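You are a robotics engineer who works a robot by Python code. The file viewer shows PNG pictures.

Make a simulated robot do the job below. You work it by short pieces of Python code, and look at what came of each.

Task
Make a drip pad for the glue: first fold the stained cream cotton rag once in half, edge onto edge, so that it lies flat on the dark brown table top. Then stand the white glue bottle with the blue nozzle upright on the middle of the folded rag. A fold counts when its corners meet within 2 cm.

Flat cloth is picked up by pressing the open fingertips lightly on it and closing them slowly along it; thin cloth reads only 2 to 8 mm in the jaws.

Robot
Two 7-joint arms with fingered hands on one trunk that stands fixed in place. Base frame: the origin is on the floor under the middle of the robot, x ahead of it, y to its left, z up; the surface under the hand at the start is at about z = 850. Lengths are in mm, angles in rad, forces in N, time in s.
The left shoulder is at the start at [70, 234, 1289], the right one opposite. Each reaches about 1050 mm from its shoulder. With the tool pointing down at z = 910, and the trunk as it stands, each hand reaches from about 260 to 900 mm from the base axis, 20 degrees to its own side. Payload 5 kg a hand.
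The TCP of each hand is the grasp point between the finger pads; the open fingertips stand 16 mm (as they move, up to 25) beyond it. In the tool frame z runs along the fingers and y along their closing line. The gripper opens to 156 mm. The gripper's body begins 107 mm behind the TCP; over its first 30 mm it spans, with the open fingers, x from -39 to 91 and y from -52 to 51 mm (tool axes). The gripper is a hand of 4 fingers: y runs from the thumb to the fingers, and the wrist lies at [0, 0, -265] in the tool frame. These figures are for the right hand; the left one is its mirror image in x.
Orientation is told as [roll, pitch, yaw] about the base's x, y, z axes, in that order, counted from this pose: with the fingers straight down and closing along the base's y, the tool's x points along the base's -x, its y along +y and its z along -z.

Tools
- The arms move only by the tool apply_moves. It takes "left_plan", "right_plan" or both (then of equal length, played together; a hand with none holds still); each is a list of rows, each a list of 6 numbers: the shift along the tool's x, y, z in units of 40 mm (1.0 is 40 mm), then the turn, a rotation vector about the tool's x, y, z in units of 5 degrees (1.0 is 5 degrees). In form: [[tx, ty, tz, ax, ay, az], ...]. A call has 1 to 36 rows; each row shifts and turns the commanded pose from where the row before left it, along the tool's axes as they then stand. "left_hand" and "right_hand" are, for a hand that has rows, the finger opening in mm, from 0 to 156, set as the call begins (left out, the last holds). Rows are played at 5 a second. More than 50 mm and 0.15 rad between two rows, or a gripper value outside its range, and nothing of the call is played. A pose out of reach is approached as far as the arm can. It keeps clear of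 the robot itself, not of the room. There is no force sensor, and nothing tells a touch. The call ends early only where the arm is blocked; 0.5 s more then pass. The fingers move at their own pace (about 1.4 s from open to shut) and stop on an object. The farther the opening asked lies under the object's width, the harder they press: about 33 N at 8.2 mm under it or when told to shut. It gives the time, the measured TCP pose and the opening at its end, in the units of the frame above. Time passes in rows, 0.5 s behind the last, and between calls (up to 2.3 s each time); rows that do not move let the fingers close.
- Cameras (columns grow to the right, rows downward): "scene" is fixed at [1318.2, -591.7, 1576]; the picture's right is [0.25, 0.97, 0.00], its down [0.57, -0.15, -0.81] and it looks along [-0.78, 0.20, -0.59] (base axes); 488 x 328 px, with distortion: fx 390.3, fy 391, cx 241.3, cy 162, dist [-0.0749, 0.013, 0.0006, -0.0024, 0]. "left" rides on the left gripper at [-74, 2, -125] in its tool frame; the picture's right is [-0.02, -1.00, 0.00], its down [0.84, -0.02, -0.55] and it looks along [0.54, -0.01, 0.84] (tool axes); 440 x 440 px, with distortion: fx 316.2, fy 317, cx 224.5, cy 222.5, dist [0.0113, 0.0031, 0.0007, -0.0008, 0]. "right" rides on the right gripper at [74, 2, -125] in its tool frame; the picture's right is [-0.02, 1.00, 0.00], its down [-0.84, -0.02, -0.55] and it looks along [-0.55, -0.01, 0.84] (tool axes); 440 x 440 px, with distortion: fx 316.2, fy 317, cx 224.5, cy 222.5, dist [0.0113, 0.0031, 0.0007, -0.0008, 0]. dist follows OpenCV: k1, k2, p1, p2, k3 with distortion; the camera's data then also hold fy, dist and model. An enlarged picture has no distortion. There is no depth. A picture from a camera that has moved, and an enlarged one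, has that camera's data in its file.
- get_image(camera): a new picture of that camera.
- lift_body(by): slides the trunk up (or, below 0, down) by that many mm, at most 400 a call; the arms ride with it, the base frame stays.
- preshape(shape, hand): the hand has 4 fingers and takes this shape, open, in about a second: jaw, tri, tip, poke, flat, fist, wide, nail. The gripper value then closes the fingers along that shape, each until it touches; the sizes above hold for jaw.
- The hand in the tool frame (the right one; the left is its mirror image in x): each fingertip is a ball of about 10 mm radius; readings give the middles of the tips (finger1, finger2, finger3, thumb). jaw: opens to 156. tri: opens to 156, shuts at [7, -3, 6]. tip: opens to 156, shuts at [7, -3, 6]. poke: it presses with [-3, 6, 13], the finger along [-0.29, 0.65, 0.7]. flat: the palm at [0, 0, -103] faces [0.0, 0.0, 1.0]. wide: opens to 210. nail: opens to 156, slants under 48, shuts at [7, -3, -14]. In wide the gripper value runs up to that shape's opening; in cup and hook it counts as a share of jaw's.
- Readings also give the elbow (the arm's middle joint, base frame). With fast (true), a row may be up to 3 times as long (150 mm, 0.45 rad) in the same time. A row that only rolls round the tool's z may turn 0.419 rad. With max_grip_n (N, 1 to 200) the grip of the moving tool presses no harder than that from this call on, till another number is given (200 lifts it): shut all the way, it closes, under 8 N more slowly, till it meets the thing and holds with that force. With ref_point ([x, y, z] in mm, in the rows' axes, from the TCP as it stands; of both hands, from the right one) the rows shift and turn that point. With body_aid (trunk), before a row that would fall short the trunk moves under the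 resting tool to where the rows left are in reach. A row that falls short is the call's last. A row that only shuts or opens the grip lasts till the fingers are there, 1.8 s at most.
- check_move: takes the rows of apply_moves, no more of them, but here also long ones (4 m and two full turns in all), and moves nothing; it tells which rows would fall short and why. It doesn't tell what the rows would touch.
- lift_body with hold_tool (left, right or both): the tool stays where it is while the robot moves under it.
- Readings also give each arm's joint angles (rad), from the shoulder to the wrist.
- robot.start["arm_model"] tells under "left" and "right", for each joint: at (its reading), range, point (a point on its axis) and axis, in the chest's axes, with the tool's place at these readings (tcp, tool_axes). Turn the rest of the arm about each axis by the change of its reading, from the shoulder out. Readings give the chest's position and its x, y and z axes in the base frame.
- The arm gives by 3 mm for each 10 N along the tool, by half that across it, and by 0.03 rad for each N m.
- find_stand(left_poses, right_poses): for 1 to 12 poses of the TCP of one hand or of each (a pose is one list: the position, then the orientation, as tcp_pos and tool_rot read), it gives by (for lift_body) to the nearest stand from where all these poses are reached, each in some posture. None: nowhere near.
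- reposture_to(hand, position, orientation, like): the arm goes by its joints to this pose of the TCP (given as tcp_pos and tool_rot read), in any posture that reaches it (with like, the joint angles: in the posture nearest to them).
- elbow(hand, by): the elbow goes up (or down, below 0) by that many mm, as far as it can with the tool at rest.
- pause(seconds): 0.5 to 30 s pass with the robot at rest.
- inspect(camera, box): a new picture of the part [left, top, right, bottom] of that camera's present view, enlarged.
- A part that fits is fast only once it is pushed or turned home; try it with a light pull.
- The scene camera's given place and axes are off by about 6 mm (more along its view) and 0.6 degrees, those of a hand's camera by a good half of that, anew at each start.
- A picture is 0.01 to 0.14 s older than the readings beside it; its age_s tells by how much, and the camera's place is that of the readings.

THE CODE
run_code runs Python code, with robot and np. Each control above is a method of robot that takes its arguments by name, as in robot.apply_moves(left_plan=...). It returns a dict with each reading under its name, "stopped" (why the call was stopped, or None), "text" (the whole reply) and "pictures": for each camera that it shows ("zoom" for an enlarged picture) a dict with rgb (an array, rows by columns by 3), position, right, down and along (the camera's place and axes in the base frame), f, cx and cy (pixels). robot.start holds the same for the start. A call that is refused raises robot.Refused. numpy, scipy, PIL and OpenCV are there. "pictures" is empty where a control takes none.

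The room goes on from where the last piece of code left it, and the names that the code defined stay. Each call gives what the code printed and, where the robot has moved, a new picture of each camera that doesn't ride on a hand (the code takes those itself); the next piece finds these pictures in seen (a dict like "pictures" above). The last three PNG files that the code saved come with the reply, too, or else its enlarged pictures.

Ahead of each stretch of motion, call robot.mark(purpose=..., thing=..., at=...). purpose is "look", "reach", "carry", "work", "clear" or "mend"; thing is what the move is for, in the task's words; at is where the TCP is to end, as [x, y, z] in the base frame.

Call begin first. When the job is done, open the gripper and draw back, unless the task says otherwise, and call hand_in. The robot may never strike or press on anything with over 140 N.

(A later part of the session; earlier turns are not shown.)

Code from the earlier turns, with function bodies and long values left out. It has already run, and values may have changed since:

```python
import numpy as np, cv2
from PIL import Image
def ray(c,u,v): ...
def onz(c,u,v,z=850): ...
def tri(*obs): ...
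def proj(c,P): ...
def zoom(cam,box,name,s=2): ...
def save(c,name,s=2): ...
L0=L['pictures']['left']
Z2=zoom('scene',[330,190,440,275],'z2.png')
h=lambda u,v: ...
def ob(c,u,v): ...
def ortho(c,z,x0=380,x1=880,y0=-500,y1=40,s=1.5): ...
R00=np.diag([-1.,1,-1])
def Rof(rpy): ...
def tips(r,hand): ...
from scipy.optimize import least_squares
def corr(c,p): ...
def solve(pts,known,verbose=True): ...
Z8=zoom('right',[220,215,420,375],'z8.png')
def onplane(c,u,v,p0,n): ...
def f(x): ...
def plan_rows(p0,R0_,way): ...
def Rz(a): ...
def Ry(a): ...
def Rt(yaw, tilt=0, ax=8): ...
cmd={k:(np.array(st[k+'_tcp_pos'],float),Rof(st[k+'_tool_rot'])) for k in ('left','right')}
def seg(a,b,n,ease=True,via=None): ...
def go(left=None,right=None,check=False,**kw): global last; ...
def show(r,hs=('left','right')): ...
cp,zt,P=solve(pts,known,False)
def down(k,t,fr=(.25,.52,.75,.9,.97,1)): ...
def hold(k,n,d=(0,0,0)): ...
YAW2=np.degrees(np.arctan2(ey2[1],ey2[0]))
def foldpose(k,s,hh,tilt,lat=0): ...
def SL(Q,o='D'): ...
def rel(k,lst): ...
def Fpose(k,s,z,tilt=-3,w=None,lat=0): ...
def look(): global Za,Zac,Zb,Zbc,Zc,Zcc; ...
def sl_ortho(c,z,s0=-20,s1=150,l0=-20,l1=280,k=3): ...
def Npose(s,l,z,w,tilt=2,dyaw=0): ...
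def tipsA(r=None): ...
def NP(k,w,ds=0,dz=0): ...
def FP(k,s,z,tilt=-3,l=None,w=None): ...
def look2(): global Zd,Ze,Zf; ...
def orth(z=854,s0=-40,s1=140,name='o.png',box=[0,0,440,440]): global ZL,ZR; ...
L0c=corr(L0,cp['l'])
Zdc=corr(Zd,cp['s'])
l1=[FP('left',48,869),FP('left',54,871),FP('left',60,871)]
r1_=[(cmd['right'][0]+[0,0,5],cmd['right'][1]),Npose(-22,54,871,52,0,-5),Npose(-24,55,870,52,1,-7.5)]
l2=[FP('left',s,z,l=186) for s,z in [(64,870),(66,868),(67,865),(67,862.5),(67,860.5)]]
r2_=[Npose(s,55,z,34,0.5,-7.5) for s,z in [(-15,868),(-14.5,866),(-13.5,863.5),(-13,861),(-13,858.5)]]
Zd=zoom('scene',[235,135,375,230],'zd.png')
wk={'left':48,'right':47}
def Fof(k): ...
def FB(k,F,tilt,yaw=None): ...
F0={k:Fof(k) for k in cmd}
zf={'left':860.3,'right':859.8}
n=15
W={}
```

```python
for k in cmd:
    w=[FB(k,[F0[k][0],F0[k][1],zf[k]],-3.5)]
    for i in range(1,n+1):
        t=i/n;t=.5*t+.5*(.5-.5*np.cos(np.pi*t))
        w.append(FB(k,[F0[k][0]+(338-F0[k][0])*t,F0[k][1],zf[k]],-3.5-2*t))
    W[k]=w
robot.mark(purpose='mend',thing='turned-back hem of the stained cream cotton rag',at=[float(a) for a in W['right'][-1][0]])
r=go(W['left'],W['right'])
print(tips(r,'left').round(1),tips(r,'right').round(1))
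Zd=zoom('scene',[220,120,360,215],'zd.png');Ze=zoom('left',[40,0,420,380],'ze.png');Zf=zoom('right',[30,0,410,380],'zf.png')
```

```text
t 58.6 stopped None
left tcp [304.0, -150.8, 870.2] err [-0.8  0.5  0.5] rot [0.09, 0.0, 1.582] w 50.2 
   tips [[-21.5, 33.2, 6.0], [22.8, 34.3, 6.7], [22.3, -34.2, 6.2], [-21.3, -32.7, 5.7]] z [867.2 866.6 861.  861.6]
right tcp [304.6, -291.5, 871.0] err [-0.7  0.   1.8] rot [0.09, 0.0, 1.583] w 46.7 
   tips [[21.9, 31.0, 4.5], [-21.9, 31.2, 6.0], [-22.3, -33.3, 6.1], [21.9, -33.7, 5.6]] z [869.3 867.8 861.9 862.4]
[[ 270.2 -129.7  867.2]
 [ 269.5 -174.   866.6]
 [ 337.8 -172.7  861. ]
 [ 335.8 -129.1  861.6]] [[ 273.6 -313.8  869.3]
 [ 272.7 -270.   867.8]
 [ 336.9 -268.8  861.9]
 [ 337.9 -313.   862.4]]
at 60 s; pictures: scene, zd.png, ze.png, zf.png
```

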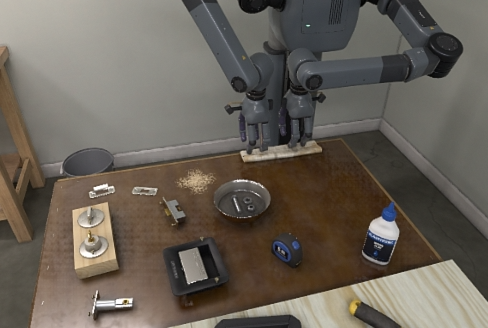

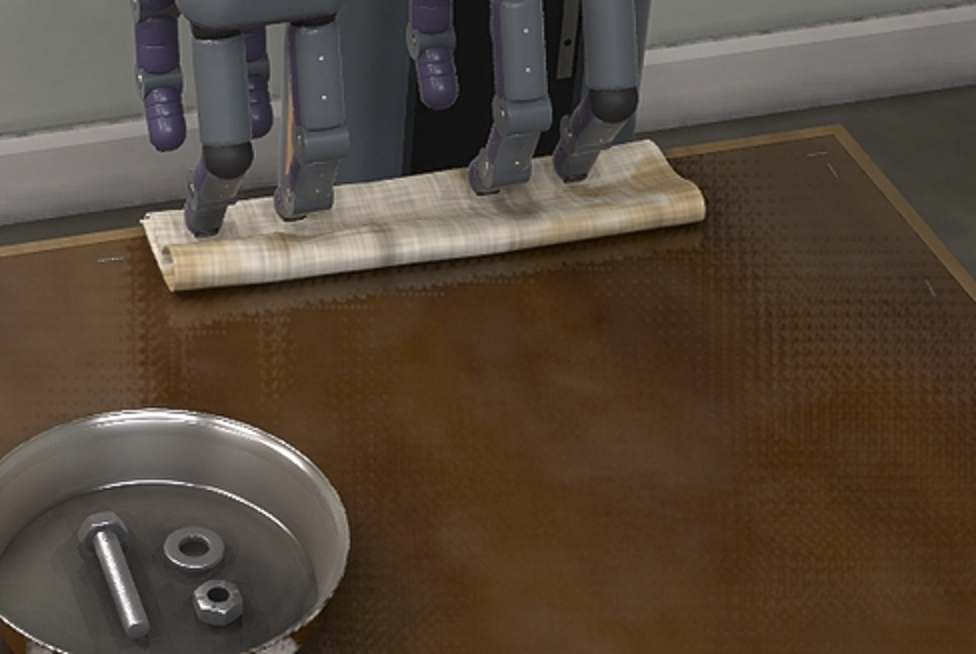

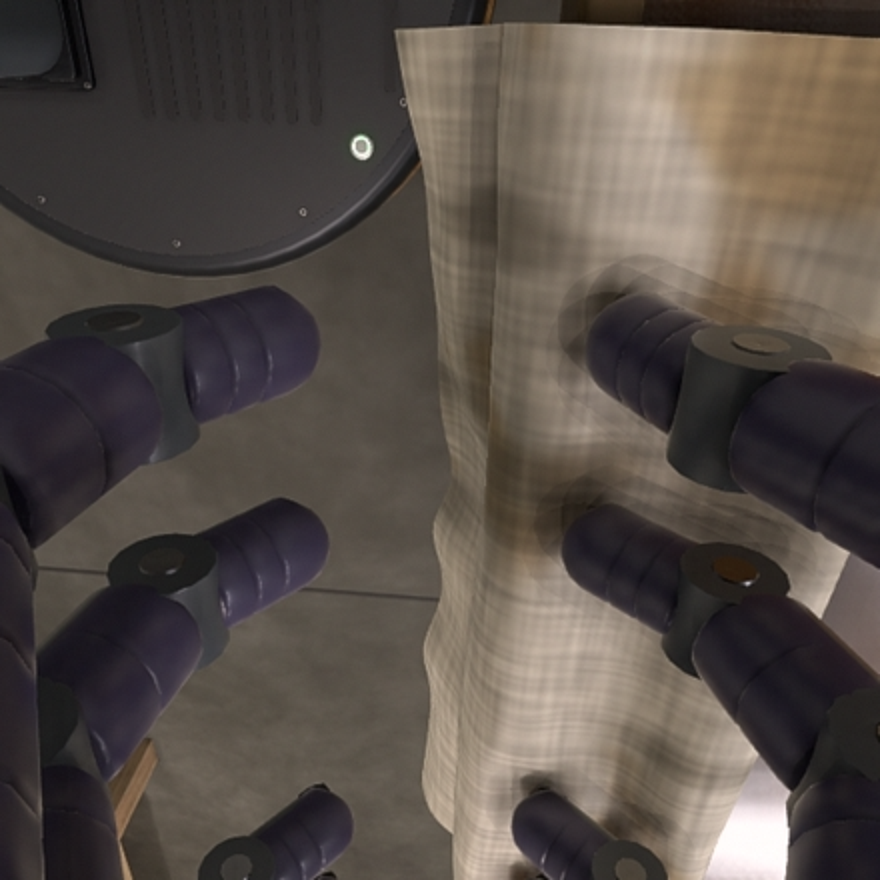

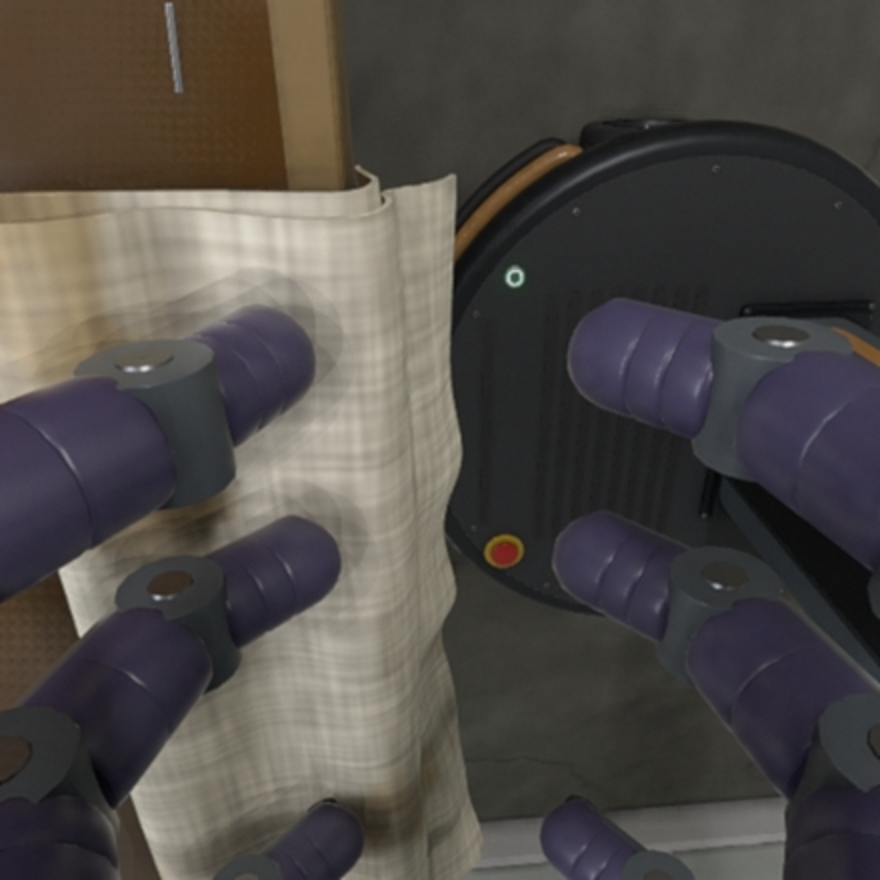

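```python
Zd=zoom('right',[160,50,250,140],'zd.png');Ze=zoom('left',[180,0,290,110],'ze.png');Zf=zoom('left',[170,280,330,440],'zf.png')
```

```text
at 60 s; pictures: zd.png, ze.png, zf.png
```

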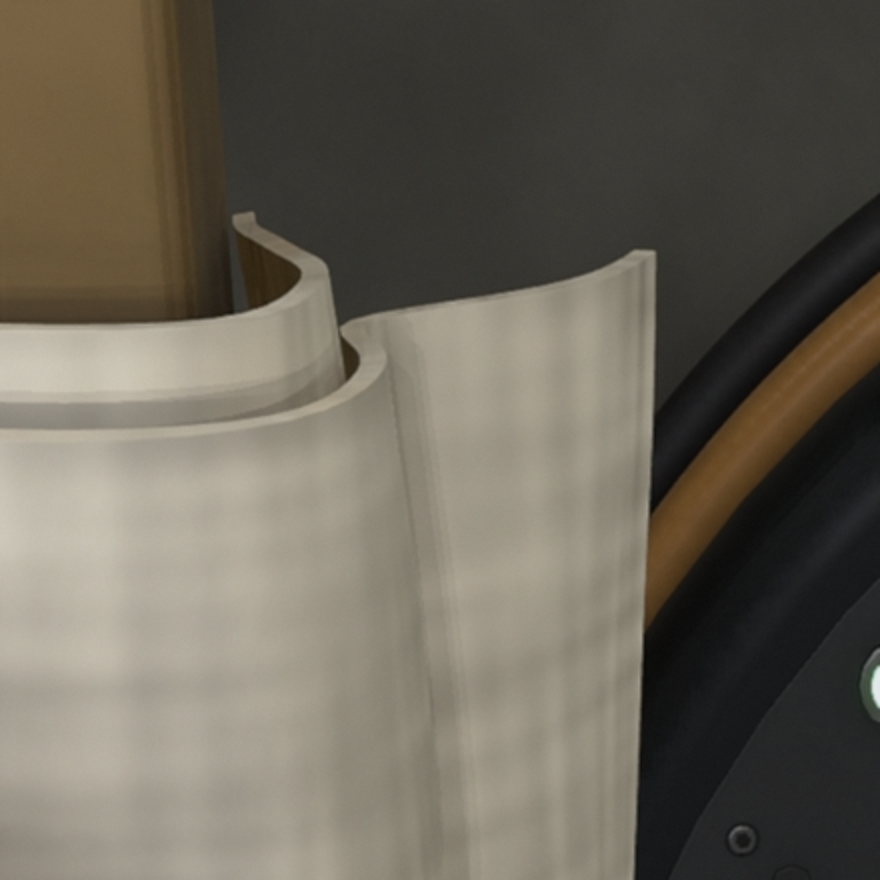

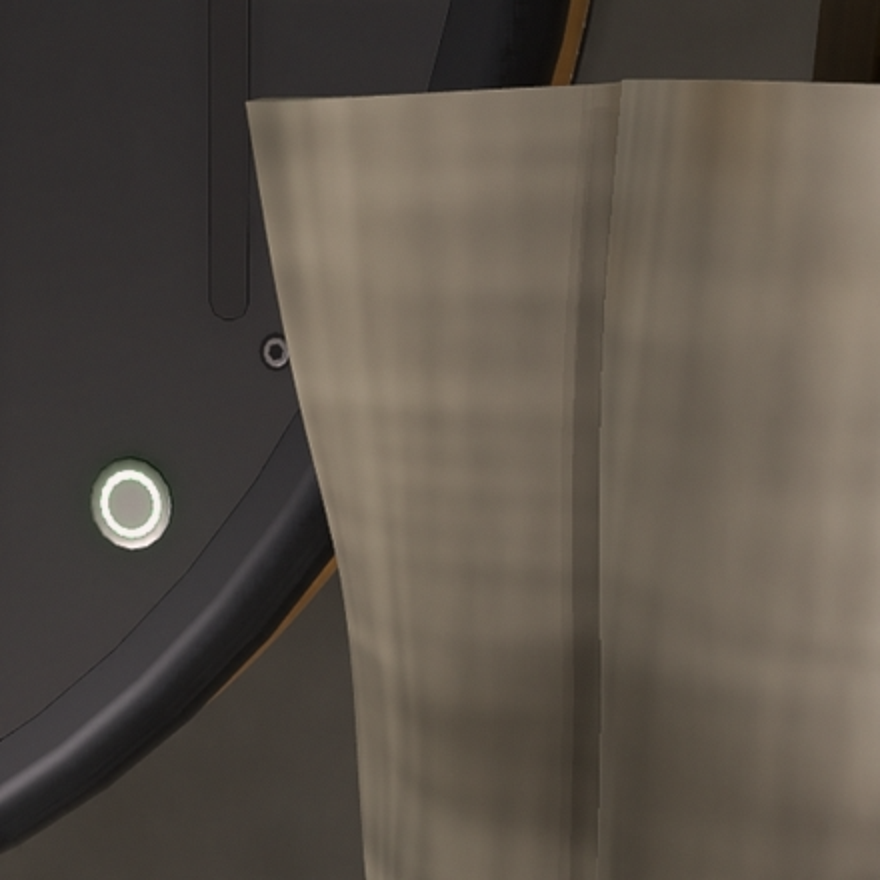

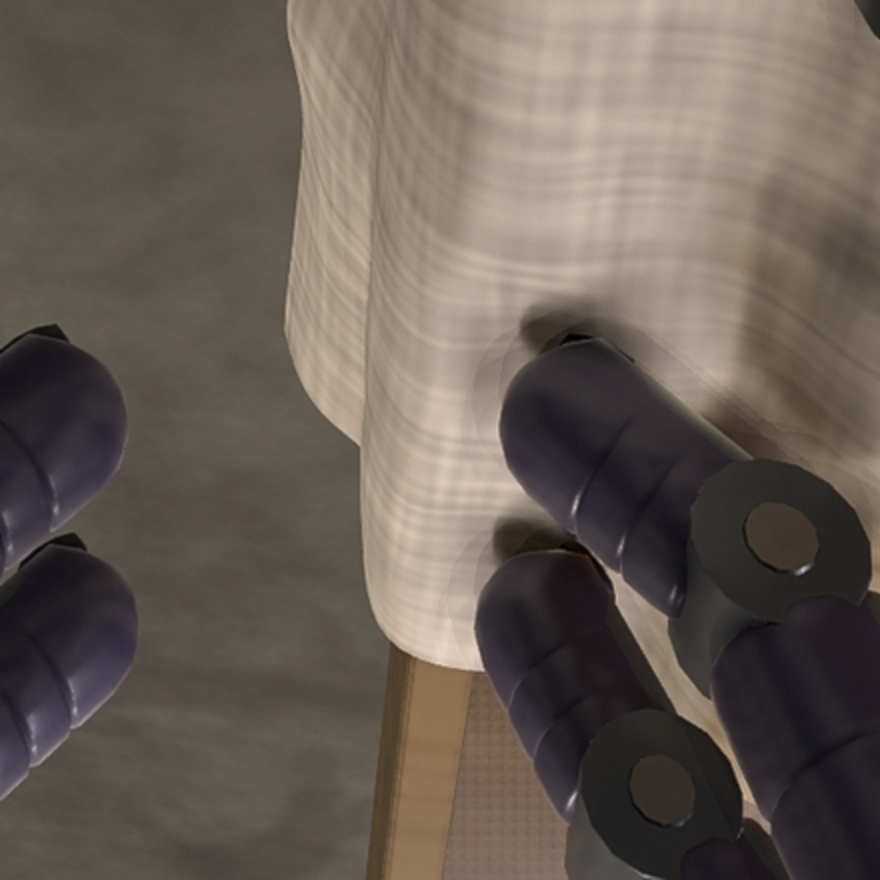

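```python
F0={k:Fof(k) for k in cmd};n=16
for k in cmd:
    w=[]
    for i in range(1,n+1):
        t=i/n;t=.3*t+.7*(.5-.5*np.cos(np.pi*t))
        w.append(FB(k,[F0[k][0]+(485-F0[k][0])*t,F0[k][1],zf[k]-.5],-5.5))
    W[k]=w
robot.mark(purpose='mend',thing='stained cream cotton rag',at=[float(a) for a in W['right'][-1][0]])
r=go(W['left'],W['right'])
Zd=zoom('scene',[225,130,365,225],'zd.png');Ze=zoom('left',[40,0,420,380],'ze.png');Zf=zoom('right',[30,0,410,380],'zf.png')
```

```text
t 63.8 stopped None
left tcp [449.5, -148.9, 870.6] err [-2.3  2.4  1.4] rot [0.092, -0.002, 1.58] w 46.7 
   tips [[-21.6, 32.7, 5.8], [21.8, 32.7, 5.4], [21.9, -30.8, 5.1], [-21.4, -31.4, 6.2]] z [867.9 868.2 862.6 861.6]
right tcp [451.8, -291.7, 870.3] err [-0.5 -0.2  1.6] rot [0.095, 0.0, 1.583] w 34.3 
   tips [[21.9, 25.1, 6.2], [-21.7, 25.0, 6.5], [-21.6, -26.4, 5.8], [22.5, -25.9, 5.9]] z [866.5 866.2 862.  862. ]
at 64 s; pictures: scene, zd.png, ze.png, zf.png
```

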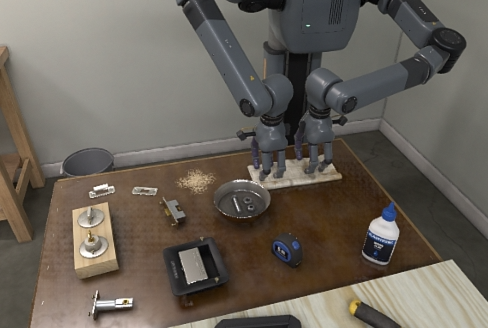

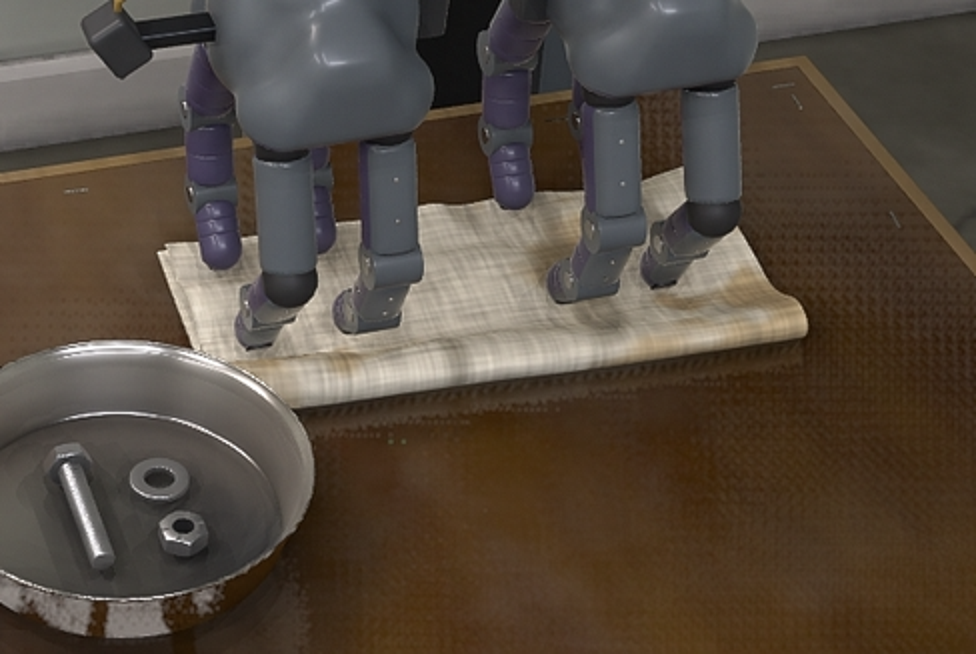

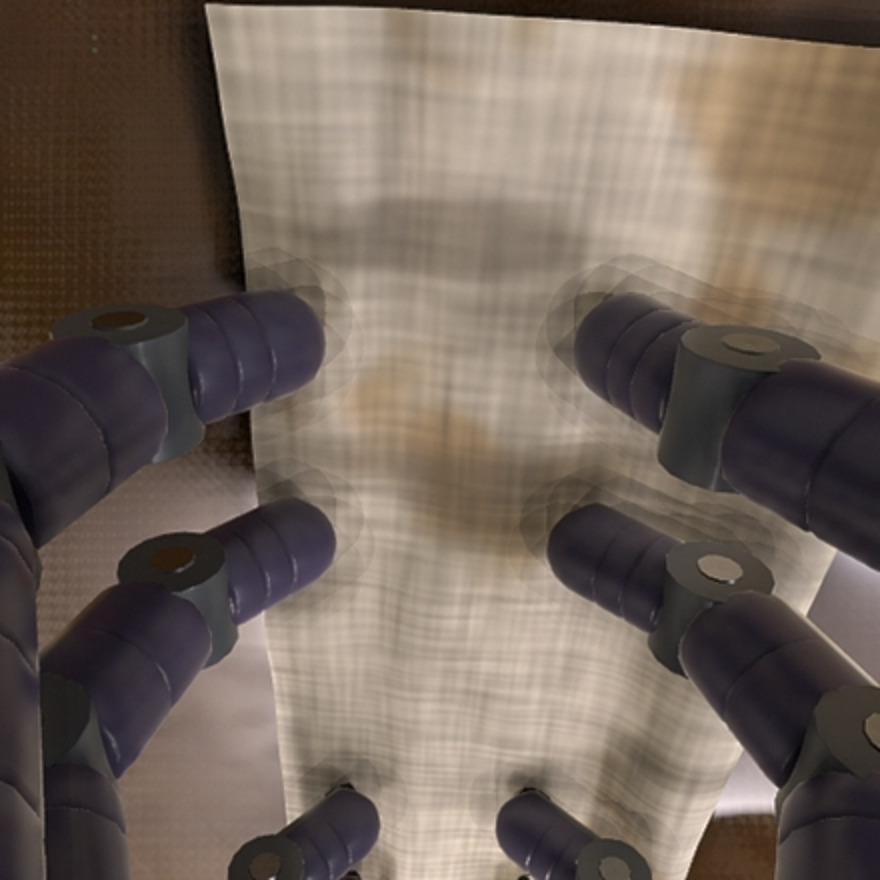

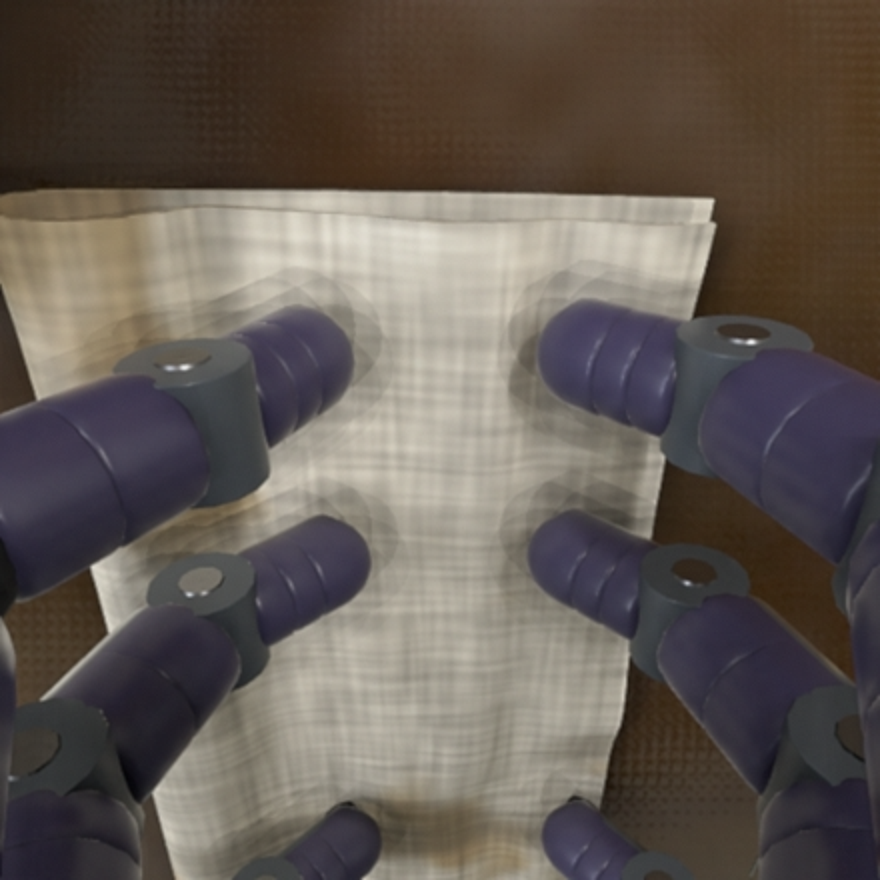

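```python
W={k:[(cmd[k][0]+[0,0,dz],cmd[k][1]) for dz in (5,16,32,50,65)] for k in cmd}
robot.mark(purpose='clear',thing='stained cream cotton rag',at=[float(a) for a in W['right'][-1][0]])
r=go(W['left'],W['right'])
Zd=zoom('scene',[235,145,355,225],'zd.png');Ze=zoom('left',[120,0,340,220],'ze.png');Zf=zoom('right',[110,0,330,220],'zf.png')
```

```text
t 65.5 stopped None
left tcp [451.4, -150.0, 934.3] err [-0.4  1.3  0.1] rot [0.092, -0.002, 1.582] w 47.0 
   tips [[-22.5, 33.9, 6.5], [22.6, 32.5, 5.8], [21.9, -34.0, 7.4], [-22.8, -34.4, 7.0]] z [931.  931.5 923.8 924.2]
right tcp [450.6, -291.2, 933.1] err [-1.7  0.3 -0.6] rot [0.097, 0.0, 1.583] w 47.4 
   tips [[22.1, 32.5, 5.2], [-22.3, 32.9, 6.5], [-22.3, -33.6, 6.0], [22.1, -33.0, 6.3]] z [931.1 929.8 923.9 923.6]
at 66 s; pictures: scene, zd.png, ze.png, zf.png
```

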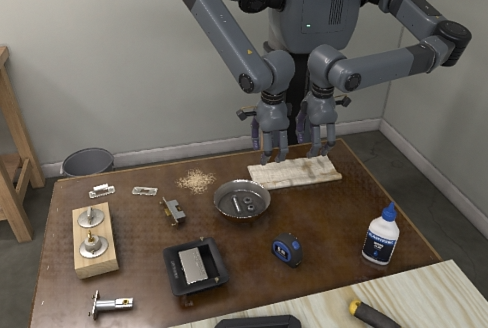

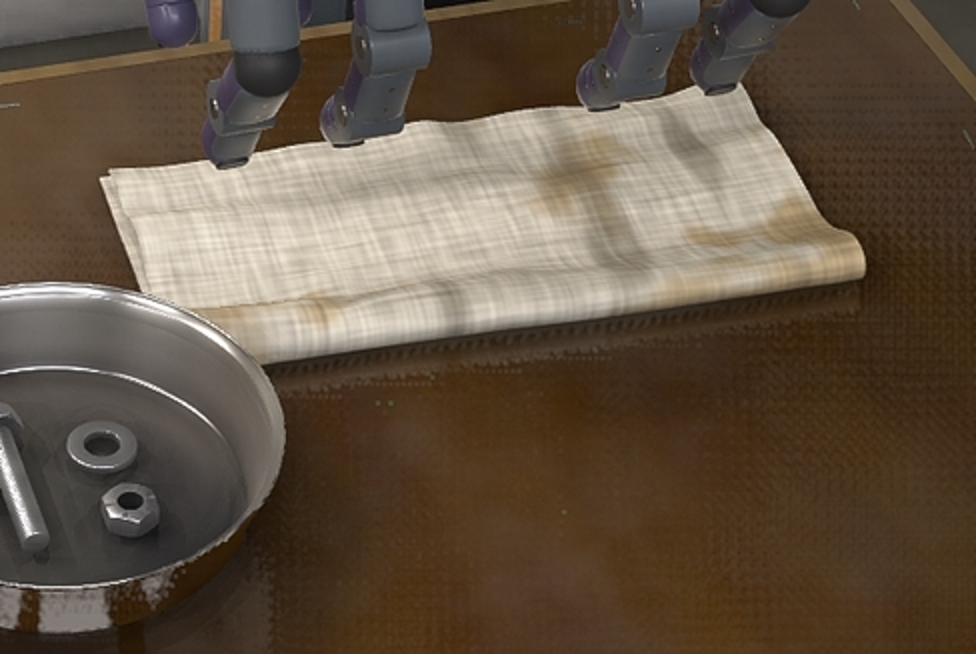

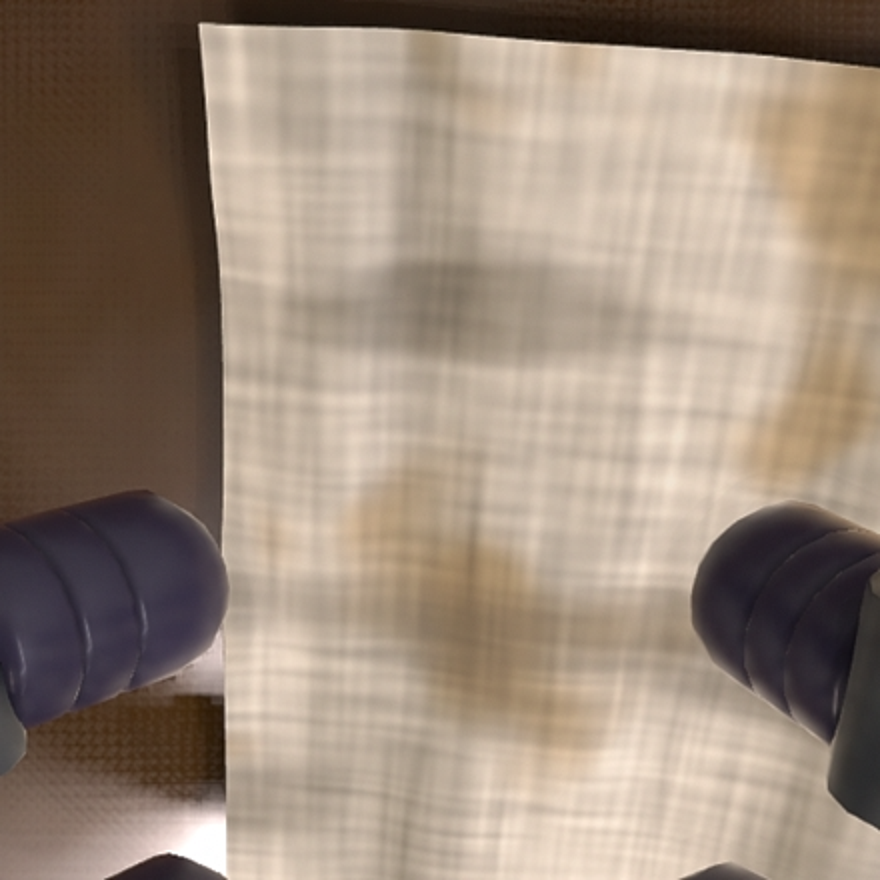

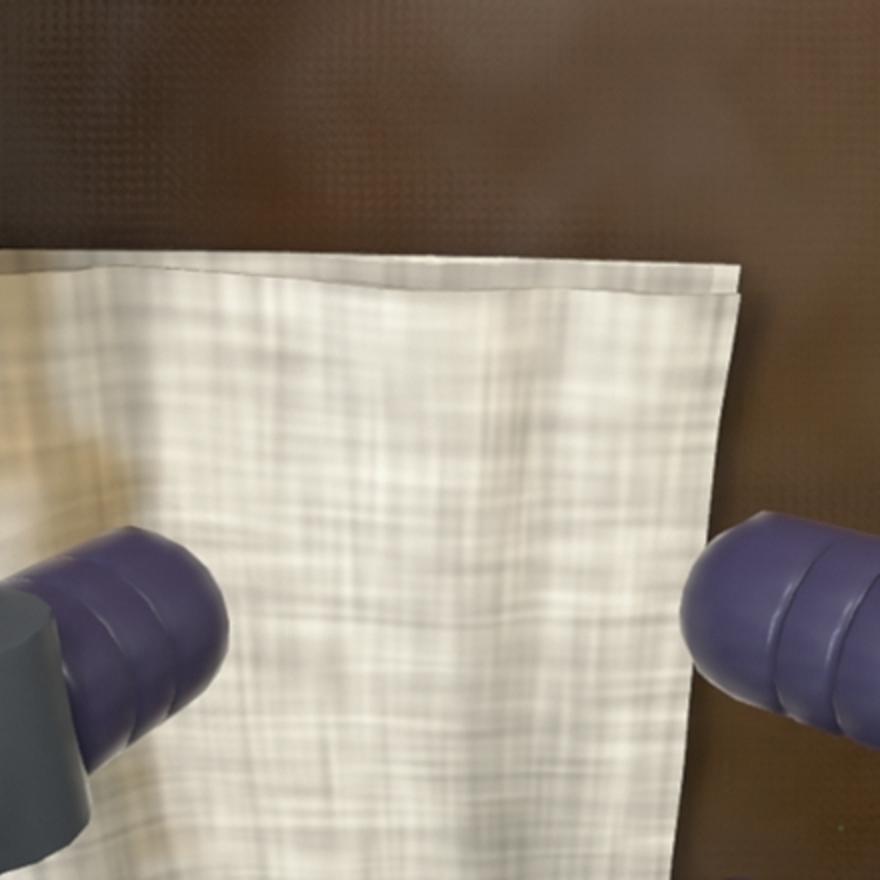

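```python
Zdc=corr(Zd,cp['s']);Zec=corr(Ze,cp['l']);Zfc=corr(Zf,cp['r'])
print('A',tri(ob(Zdc,99,178),ob(Zfc,741,265)),'B',tri(ob(Zdc,108,169),ob(Zfc,741,294)))
print('C',[onz(*ob(Zec,199,22),z=z).round(1).tolist() for z in (855,860)])
def ortho2(cam,k,z):
    acc=None
    for b in ([0,0,240,240],[200,0,440,240],[0,200,240,440],[200,200,440,440]):
        c=corr(robot.inspect(camera=cam,box=b)['pictures']['zoom'],cp[k])
        kw=dict(x0=390,x1=570,y0=-370,y1=-50,s=3)
        im=ortho(c,z,**kw);m=cv2.erode((ortho(dict(c,rgb=np.full_like(c['rgb'],255)),z,**kw).max(2)>200).astype(np.uint8),np.ones((5,5),np.uint8))>0
        if acc is None: acc=im
        else: acc[m]=im[m]
    return acc
Zg=zoom('scene',[310,148,350,186],'zg.png')
Zh=zoom('right',[200,300,340,440],'zh.png')
Image.fromarray(np.vstack([ortho2('left','l',855),ortho2('right','r',855)])).save('o.png')
```

```text
A (array([ 402.2, -336.4,  852.3]), [0.1, 0.1]) B (array([ 403.1, -333.1,  856.7]), [0.1, 0.1])
C [[408.0, -77.4, 855.0], [409.2, -77.5, 860.0]]
at 66 s; pictures: zg.png, zh.png, o.png
```

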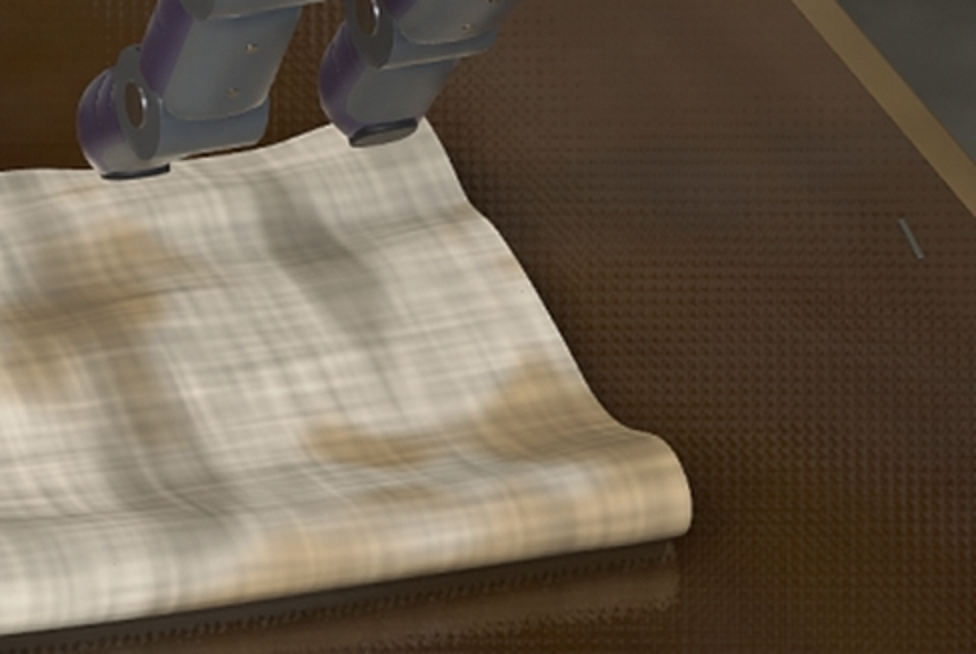

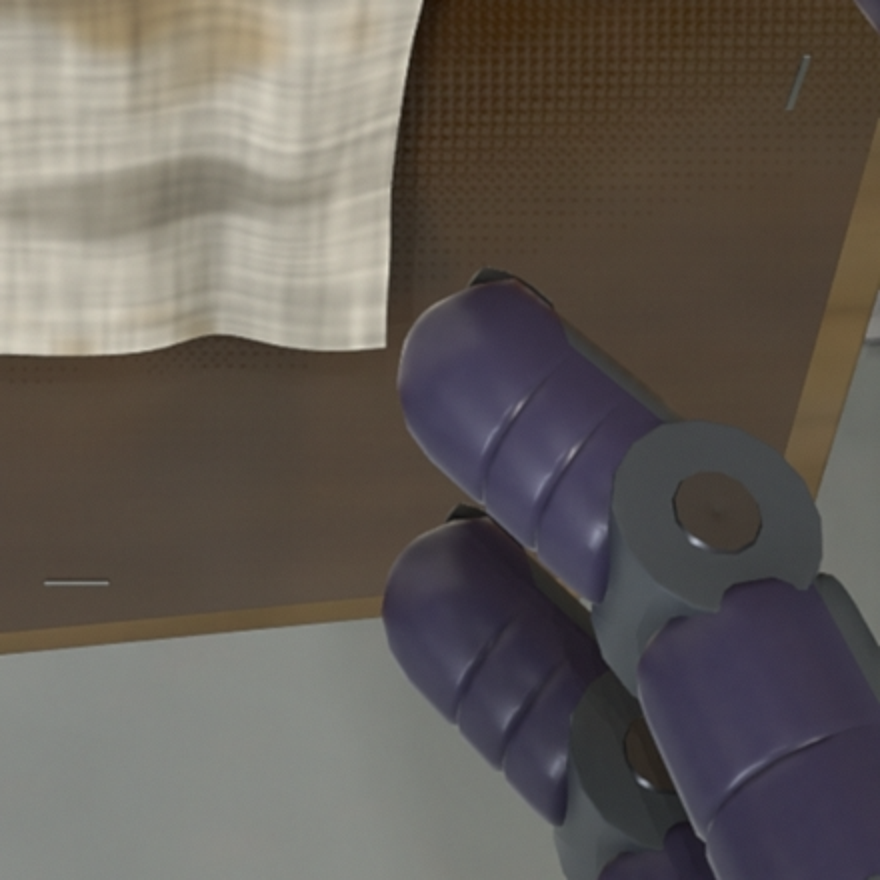

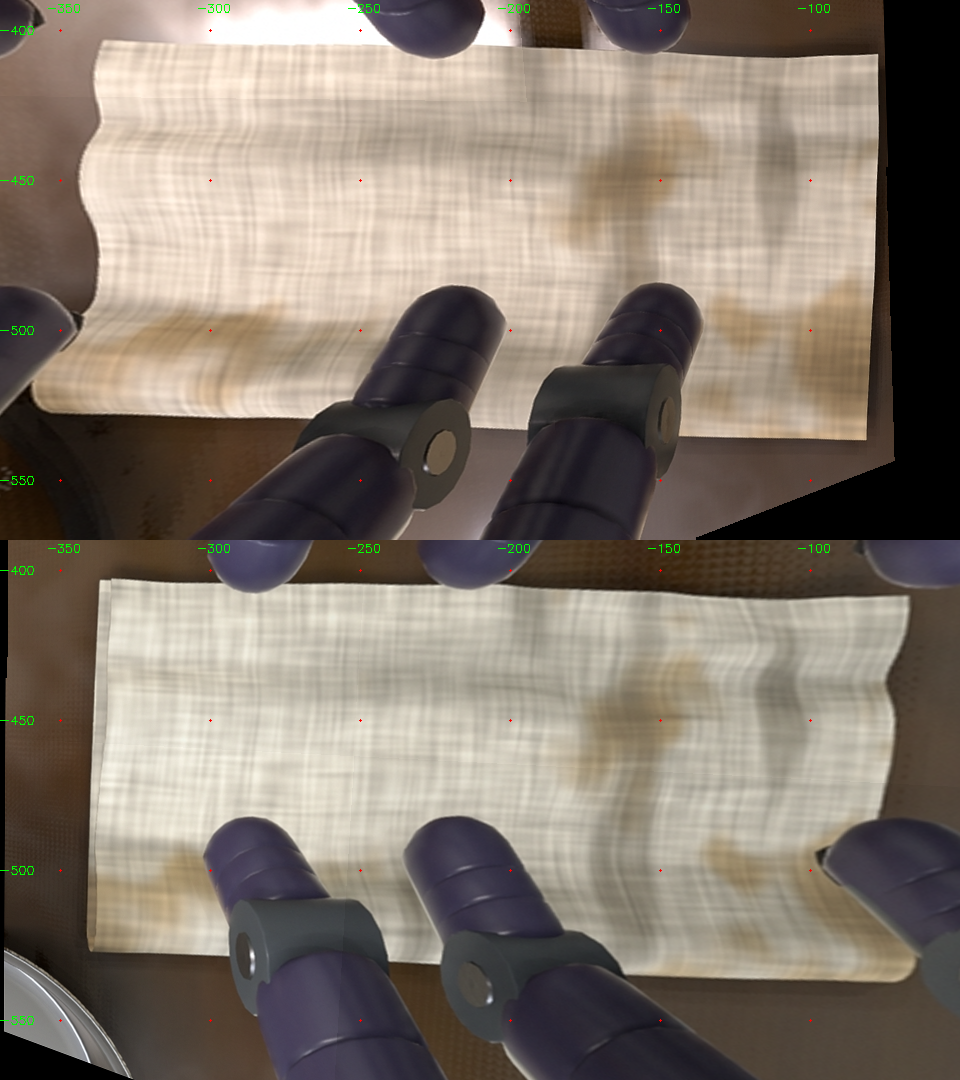

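```python
Zgc=corr(Zg,cp['s']);Zhc=corr(Zh,cp['r'])
print('C',tri(ob(Zec,199,22),ob(Zhc,386,347)))
for p in [(426,118),(468,203),(495,225),(550,315),(600,405),(625,427),(655,433),(680,458),(691,505),(677,536)]:
    o,d=ray(*ob(Zgc,*p));n_=np.array([0.035,1,0]);print(onplane(*ob(Zgc,*p),np.array([409,-77.5,0]),n_).round(1))
Z2c=corr(Z2,cp['s']);Z8c=corr(Z8,cp['r'])
print('nozzle',tri(ob(Z2c,538,95),ob(Z8c,813,716)))
for p in [(305,475),(312,497),(340,520),(400,550),(460,566),(490,568),(510,556)]: print(onz(*ob(Z2c,*p),z=851).round(1))
for p in [(553,335),(565,308),(600,293),(635,297),(655,313)]: print('r',onz(*ob(Z8c,*p),z=851).round(1))
# silhouette test
def bottle_pts(c,a,b,ang,zs):
    t=np.linspace(0,2*np.pi,80);n=3.0
    u=a*np.sign(np.cos(t))*abs(np.cos(t))**(2/n);v=b*np.sign(np.sin(t))*abs(np.sin(t))**(2/n)
    ca,sa=np.cos(np.radians(ang)),np.sin(np.radians(ang))
    return [np.c_[c[0]+u*ca-v*sa,c[1]+u*sa+v*ca,np.full(80,z)] for z in zs]
ims=[]
for z in (Z2c,Z8c):
    im=cv2.resize(z['rgb'],None,fx=2,fy=2,interpolation=cv2.INTER_CUBIC)
    for ring in bottle_pts((820,-131.6),36,20,33,(852,900,955)): cv2.polylines(im,[(proj(z,ring)*2+.5).astype(np.int32)],True,(255,0,0),1)
    ims.append(im)
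Image.fromarray(ims[0]).save('b0.png');Image.fromarray(ims[1]).save('b1.png')
```

```text
C (array([409.9, -77.5, 862. ]), [0.2, 0.2])
[415.9 -77.7 860.4]
[437.2 -78.5 856.1]
[448.6 -78.9 859.2]
[474.  -79.8 857.5]
[496.9 -80.6 854.5]
[506.7 -80.9 857.1]
[517.  -81.3 863.6]
[526.6 -81.6 865.5]
[533.1 -81.8 860.2]
[530.6 -81.8 851.4]
nozzle (array([ 821. , -132.3, 1025.8]), [0.1, 0.1])
[ 801.6 -157.6  851. ]
[ 810.2 -159.9  851. ]
[ 820.7 -155.9  851. ]
[ 836.  -143.7  851. ]
[ 846.1 -128.9  851. ]
[ 849.1 -120.4  851. ]
[ 846.6 -111.9  851. ]
r [ 817.8 -158.   851. ]
r [ 803.2 -155.8  851. ]
r [ 795.6 -143.   851. ]
r [ 798.  -128.3  851. ]
r [ 806.7 -118.2  851. ]
at 66 s; pictures: b0.png, b1.png
```

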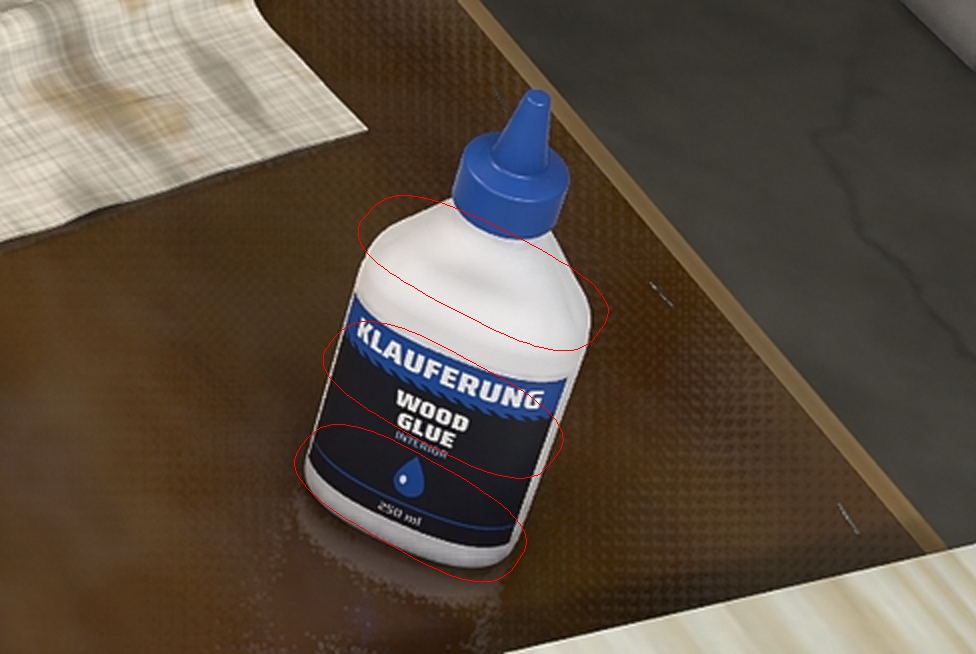

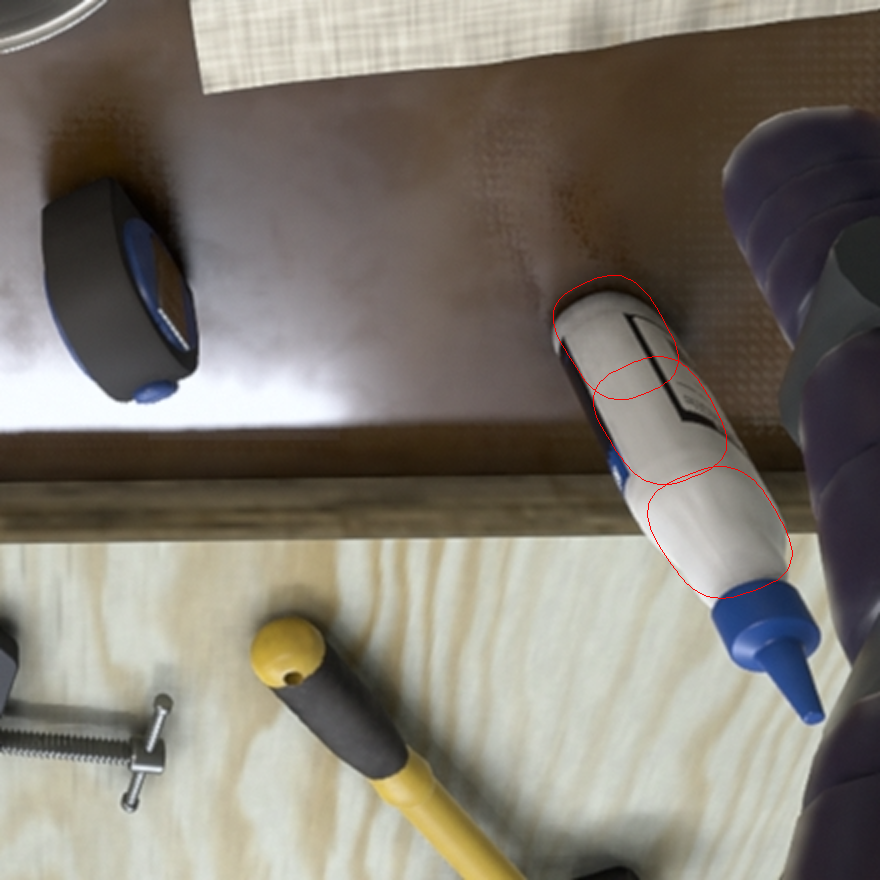

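```python
cB=np.array([821.2,-132.5])
def f(x):
    ang,hc,d,z=x;u=np.array([np.cos(ang),np.sin(ang)]);v=np.array([np.sin(ang),-np.cos(ang)])
    return np.r_[proj(Z2c,[*(cB-hc*u+d*v),z])[0]-h(357,295),proj(Z2c,[*(cB+hc*u+d*v),z])[0]-h(566,378)]
s=least_squares(f,[.75,30,10,925]);print(np.degrees(s.x[0]),s.x[1:])
BY=44
hov=(np.array([*cB,1050.]),Rt(BY))
wl=seg(cmd['left'],hov,18,via=np.array([560,-150,1120]))
wr=seg(cmd['right'],(np.array([440,-440,1030.]),Rt(90)),18,via=np.array([450,-320,1020]))
for p,R in wl: print(p.round(0),end='')
print()
go(wl,wr,check=True)
go(wl+[(np.array([*cB,932.]),Rt(BY)),(np.array([*cB,990.]),Rt(BY)),(np.array([467,-208,970.]),Rt(88)),(np.array([467,-208,935.]),Rt(88))],None,check=True)
```

```text
43.20182070447018 [ 31.01814488   5.1896496  933.48686194]
[ 459. -151.  946.][ 468. -151.  959.][ 479. -151.  974.][ 493. -150.  990.][ 509. -150. 1006.][ 528. -149. 1021.][ 549. -148. 1035.][ 573. -147. 1047.][ 598. -146. 1056.][ 625. -145. 1063.][ 653. -143. 1067.][ 682. -141. 1069.][ 710. -140. 1069.][ 737. -138. 1066.][ 762. -136. 1063.][ 785. -135. 1059.][ 805. -134. 1054.][ 821. -132. 1050.]
left_plan 18 max step 28.6 0.058
right_plan 18 max step 13.1 0.007
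left hand would fall short: row 15, 16, 17, 18 (row 15: joint 2, 4 at its end (1 is at the shoulder); short by 15.0 mm and 0.017 rad; no clear posture reaches the last pose from here; it does with the tool turned by [-0.384, -0.367, 0.0] rad about the base axes; with body_aid the robot looks for a place from which the rows are in reach)
left fingertips at the last pose, as now bent (base frame): [[812.0, -92.0, 1044.0], [782.0, -123.0, 1044.0], [828.0, -171.0, 1043.0], [860.0, -141.0, 1043.0]]
right fingertips at the last pose, as now bent (base frame): [[407.0, -462.0, 1024.0], [407.0, -418.0, 1024.0], [473.0, -418.0, 1024.0], [473.0, -462.0, 1024.0]]
left_plan 22 max step 362.7 0.768
left hand would fall short: row 15, 16, 17, 18, 19, 20, 21 (row 15: joint 2, 4 at its end (1 is at the shoulder); short by 15.0 mm and 0.017 rad; another posture of the arm reaches the last pose; with body_aid the robot looks for a place from which the rows are in reach)
left fingertips at the last pose, as now bent (base frame): [[433.0, -183.0, 929.0], [432.0, -227.0, 929.0], [499.0, -230.0, 928.0], [501.0, -186.0, 928.0]]
at 66 s; pictures: scene
```

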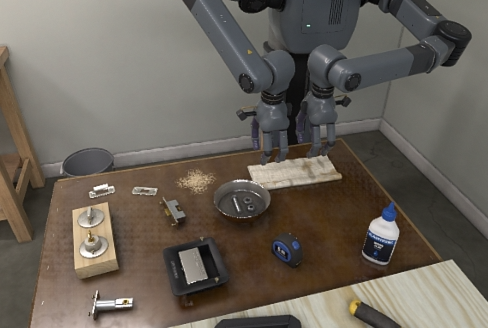

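```python
def Rb(yaw,lean): return Rz(yaw)@Ry(-lean)@R00
print(Rb(44,20)[:,2])
wl=seg(cmd['left'],(np.array([450,40,1030.]),Rt(90)),18,via=np.array([450,-110,1020]))
for lean in (0,12,22):
  for py in (88,70):
    R=Rb(BY,lean);R2=Rb(py,lean)
    wr=seg(cmd['right'],(np.array([*cB,1050.]),R),18,via=np.array([560,-270,1120]))+[(np.array([*cB,932.]),R),(np.array([*cB,990.]),R),(np.array([467,-208,970.]),R2),(np.array([467,-208,935.]),R2),(np.array([467,-208,1060.]),R2)]
    print(lean,py);go(wl+[wl[-1]]*5,wr,check=True)
```

```text
[ 0.2460287   0.23758716 -0.93969262]
0 88
left_plan 23 max step 16.1 0.007
right_plan 23 max step 362.7 0.768
right hand would fall short: row 14, 15, 16, 17, 18, 19, 20, 21 (row 14: joint 1, 2 at its end (1 is at the shoulder); short by 22.0 mm and 0.035 rad; the last pose is in reach with the trunk moved by -200.0 mm; with body_aid the robot looks for a place from which the rows are in reach)
left fingertips at the last pose, as now bent (base frame): [[416.0, 64.0, 1024.0], [417.0, 20.0, 1024.0], [484.0, 20.0, 1023.0], [484.0, 64.0, 1023.0]]
right fingertips at the last pose, as now bent (base frame): [[433.0, -229.0, 1054.0], [435.0, -185.0, 1054.0], [501.0, -187.0, 1054.0], [499.0, -231.0, 1054.0]]
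0 70
left_plan 23 max step 16.1 0.007
right_plan 23 max step 362.7 0.454
right hand would fall short: row 14, 15, 16, 17, 18, 19, 20, 21 (row 14: joint 1, 2 at its end (1 is at the shoulder); short by 22.0 mm and 0.035 rad; the last pose is in reach with the trunk moved by -200.0 mm; with body_aid the robot looks for a place from which the rows are in reach)
left fingertips at the last pose, as now bent (base frame): [[416.0, 64.0, 1024.0], [417.0, 20.0, 1024.0], [484.0, 20.0, 1023.0], [484.0, 64.0, 1023.0]]
right fingertips at the last pose, as now bent (base frame): [[429.0, -217.0, 1054.0], [444.0, -176.0, 1054.0], [506.0, -199.0, 1054.0], [491.0, -240.0, 1054.0]]
12 88
left_plan 23 max step 16.1 0.007
right_plan 23 max step 362.7 0.768
right hand would fall short: row 15, 16, 17, 18, 19, 20, 21 (row 15: joint 1, 2 at its end (1 is at the shoulder); short by 5.0 mm and 0.0 rad; the last pose is in reach with the trunk moved by -50.0 mm; with body_aid the robot looks for a place from which the rows are in reach)
left fingertips at the last pose, as now bent (base frame): [[416.0, 64.0, 1024.0], [417.0, 20.0, 1024.0], [484.0, 20.0, 1023.0], [484.0, 64.0, 1023.0]]
right fingertips at the last pose, as now bent (base frame): [[433.0, -227.0, 1050.0], [435.0, -184.0, 1059.0], [501.0, -186.0, 1059.0], [499.0, -229.0, 1050.0]]
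12 70
left_plan 23 max step 16.1 0.007
right_plan 23 max step 362.7 0.454
right hand would fall short: row 15, 16, 17, 18, 19, 20, 21 (row 15: joint 1, 2 at its end (1 is at the shoulder); short by 5.0 mm and 0.0 rad; the last pose is in reach with the trunk moved by -50.0 mm; with body_aid the robot looks for a place from which the rows are in reach)
left fingertips at the last pose, as now bent (base frame): [[416.0, 64.0, 1024.0], [417.0, 20.0, 1024.0], [484.0, 20.0, 1023.0], [484.0, 64.0, 1023.0]]
right fingertips at the last pose, as now bent (base frame): [[429.0, -216.0, 1050.0], [444.0, -175.0, 1059.0], [506.0, -198.0, 1059.0], [491.0, -238.0, 1050.0]]
22 88
left_plan 23 max step 16.1 0.007
right_plan 23 max step 362.7 0.768
right hand would fall short: row 17, 18, 19, 20 (row 17: joint 1, 2 at its end (1 is at the shoulder); short by 11.0 mm and 0.017 rad; another posture of the arm reaches the last pose; with body_aid the robot looks for a place from which the rows are in reach)
left fingertips at the last pose, as now bent (base frame): [[416.0, 64.0, 1024.0], [417.0, 20.0, 1024.0], [484.0, 20.0, 1023.0], [484.0, 64.0, 1023.0]]
right fingertips at the last pose, as now bent (base frame): [[433.0, -225.0, 1046.0], [435.0, -184.0, 1063.0], [501.0, -186.0, 1063.0], [499.0, -227.0, 1046.0]]
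22 70
left_plan 23 max step 16.1 0.007
right_plan 23 max step 362.7 0.454
right hand would fall short: row 17, 18, 19, 20 (row 17: joint 1, 2 at its end (1 is at the shoulder); short by 11.0 mm and 0.017 rad; another posture of the arm reaches the last pose; with body_aid the robot looks for a place from which the rows are in reach)
left fingertips at the last pose, as now bent (base frame): [[416.0, 64.0, 1024.0], [417.0, 20.0, 1024.0], [484.0, 20.0, 1023.0], [484.0, 64.0, 1023.0]]
right fingertips at the last pose, as now bent (base frame): [[430.0, -214.0, 1046.0], [444.0, -175.0, 1063.0], [506.0, -198.0, 1063.0], [492.0, -236.0, 1046.0]]
at 66 s; pictures: scene
```

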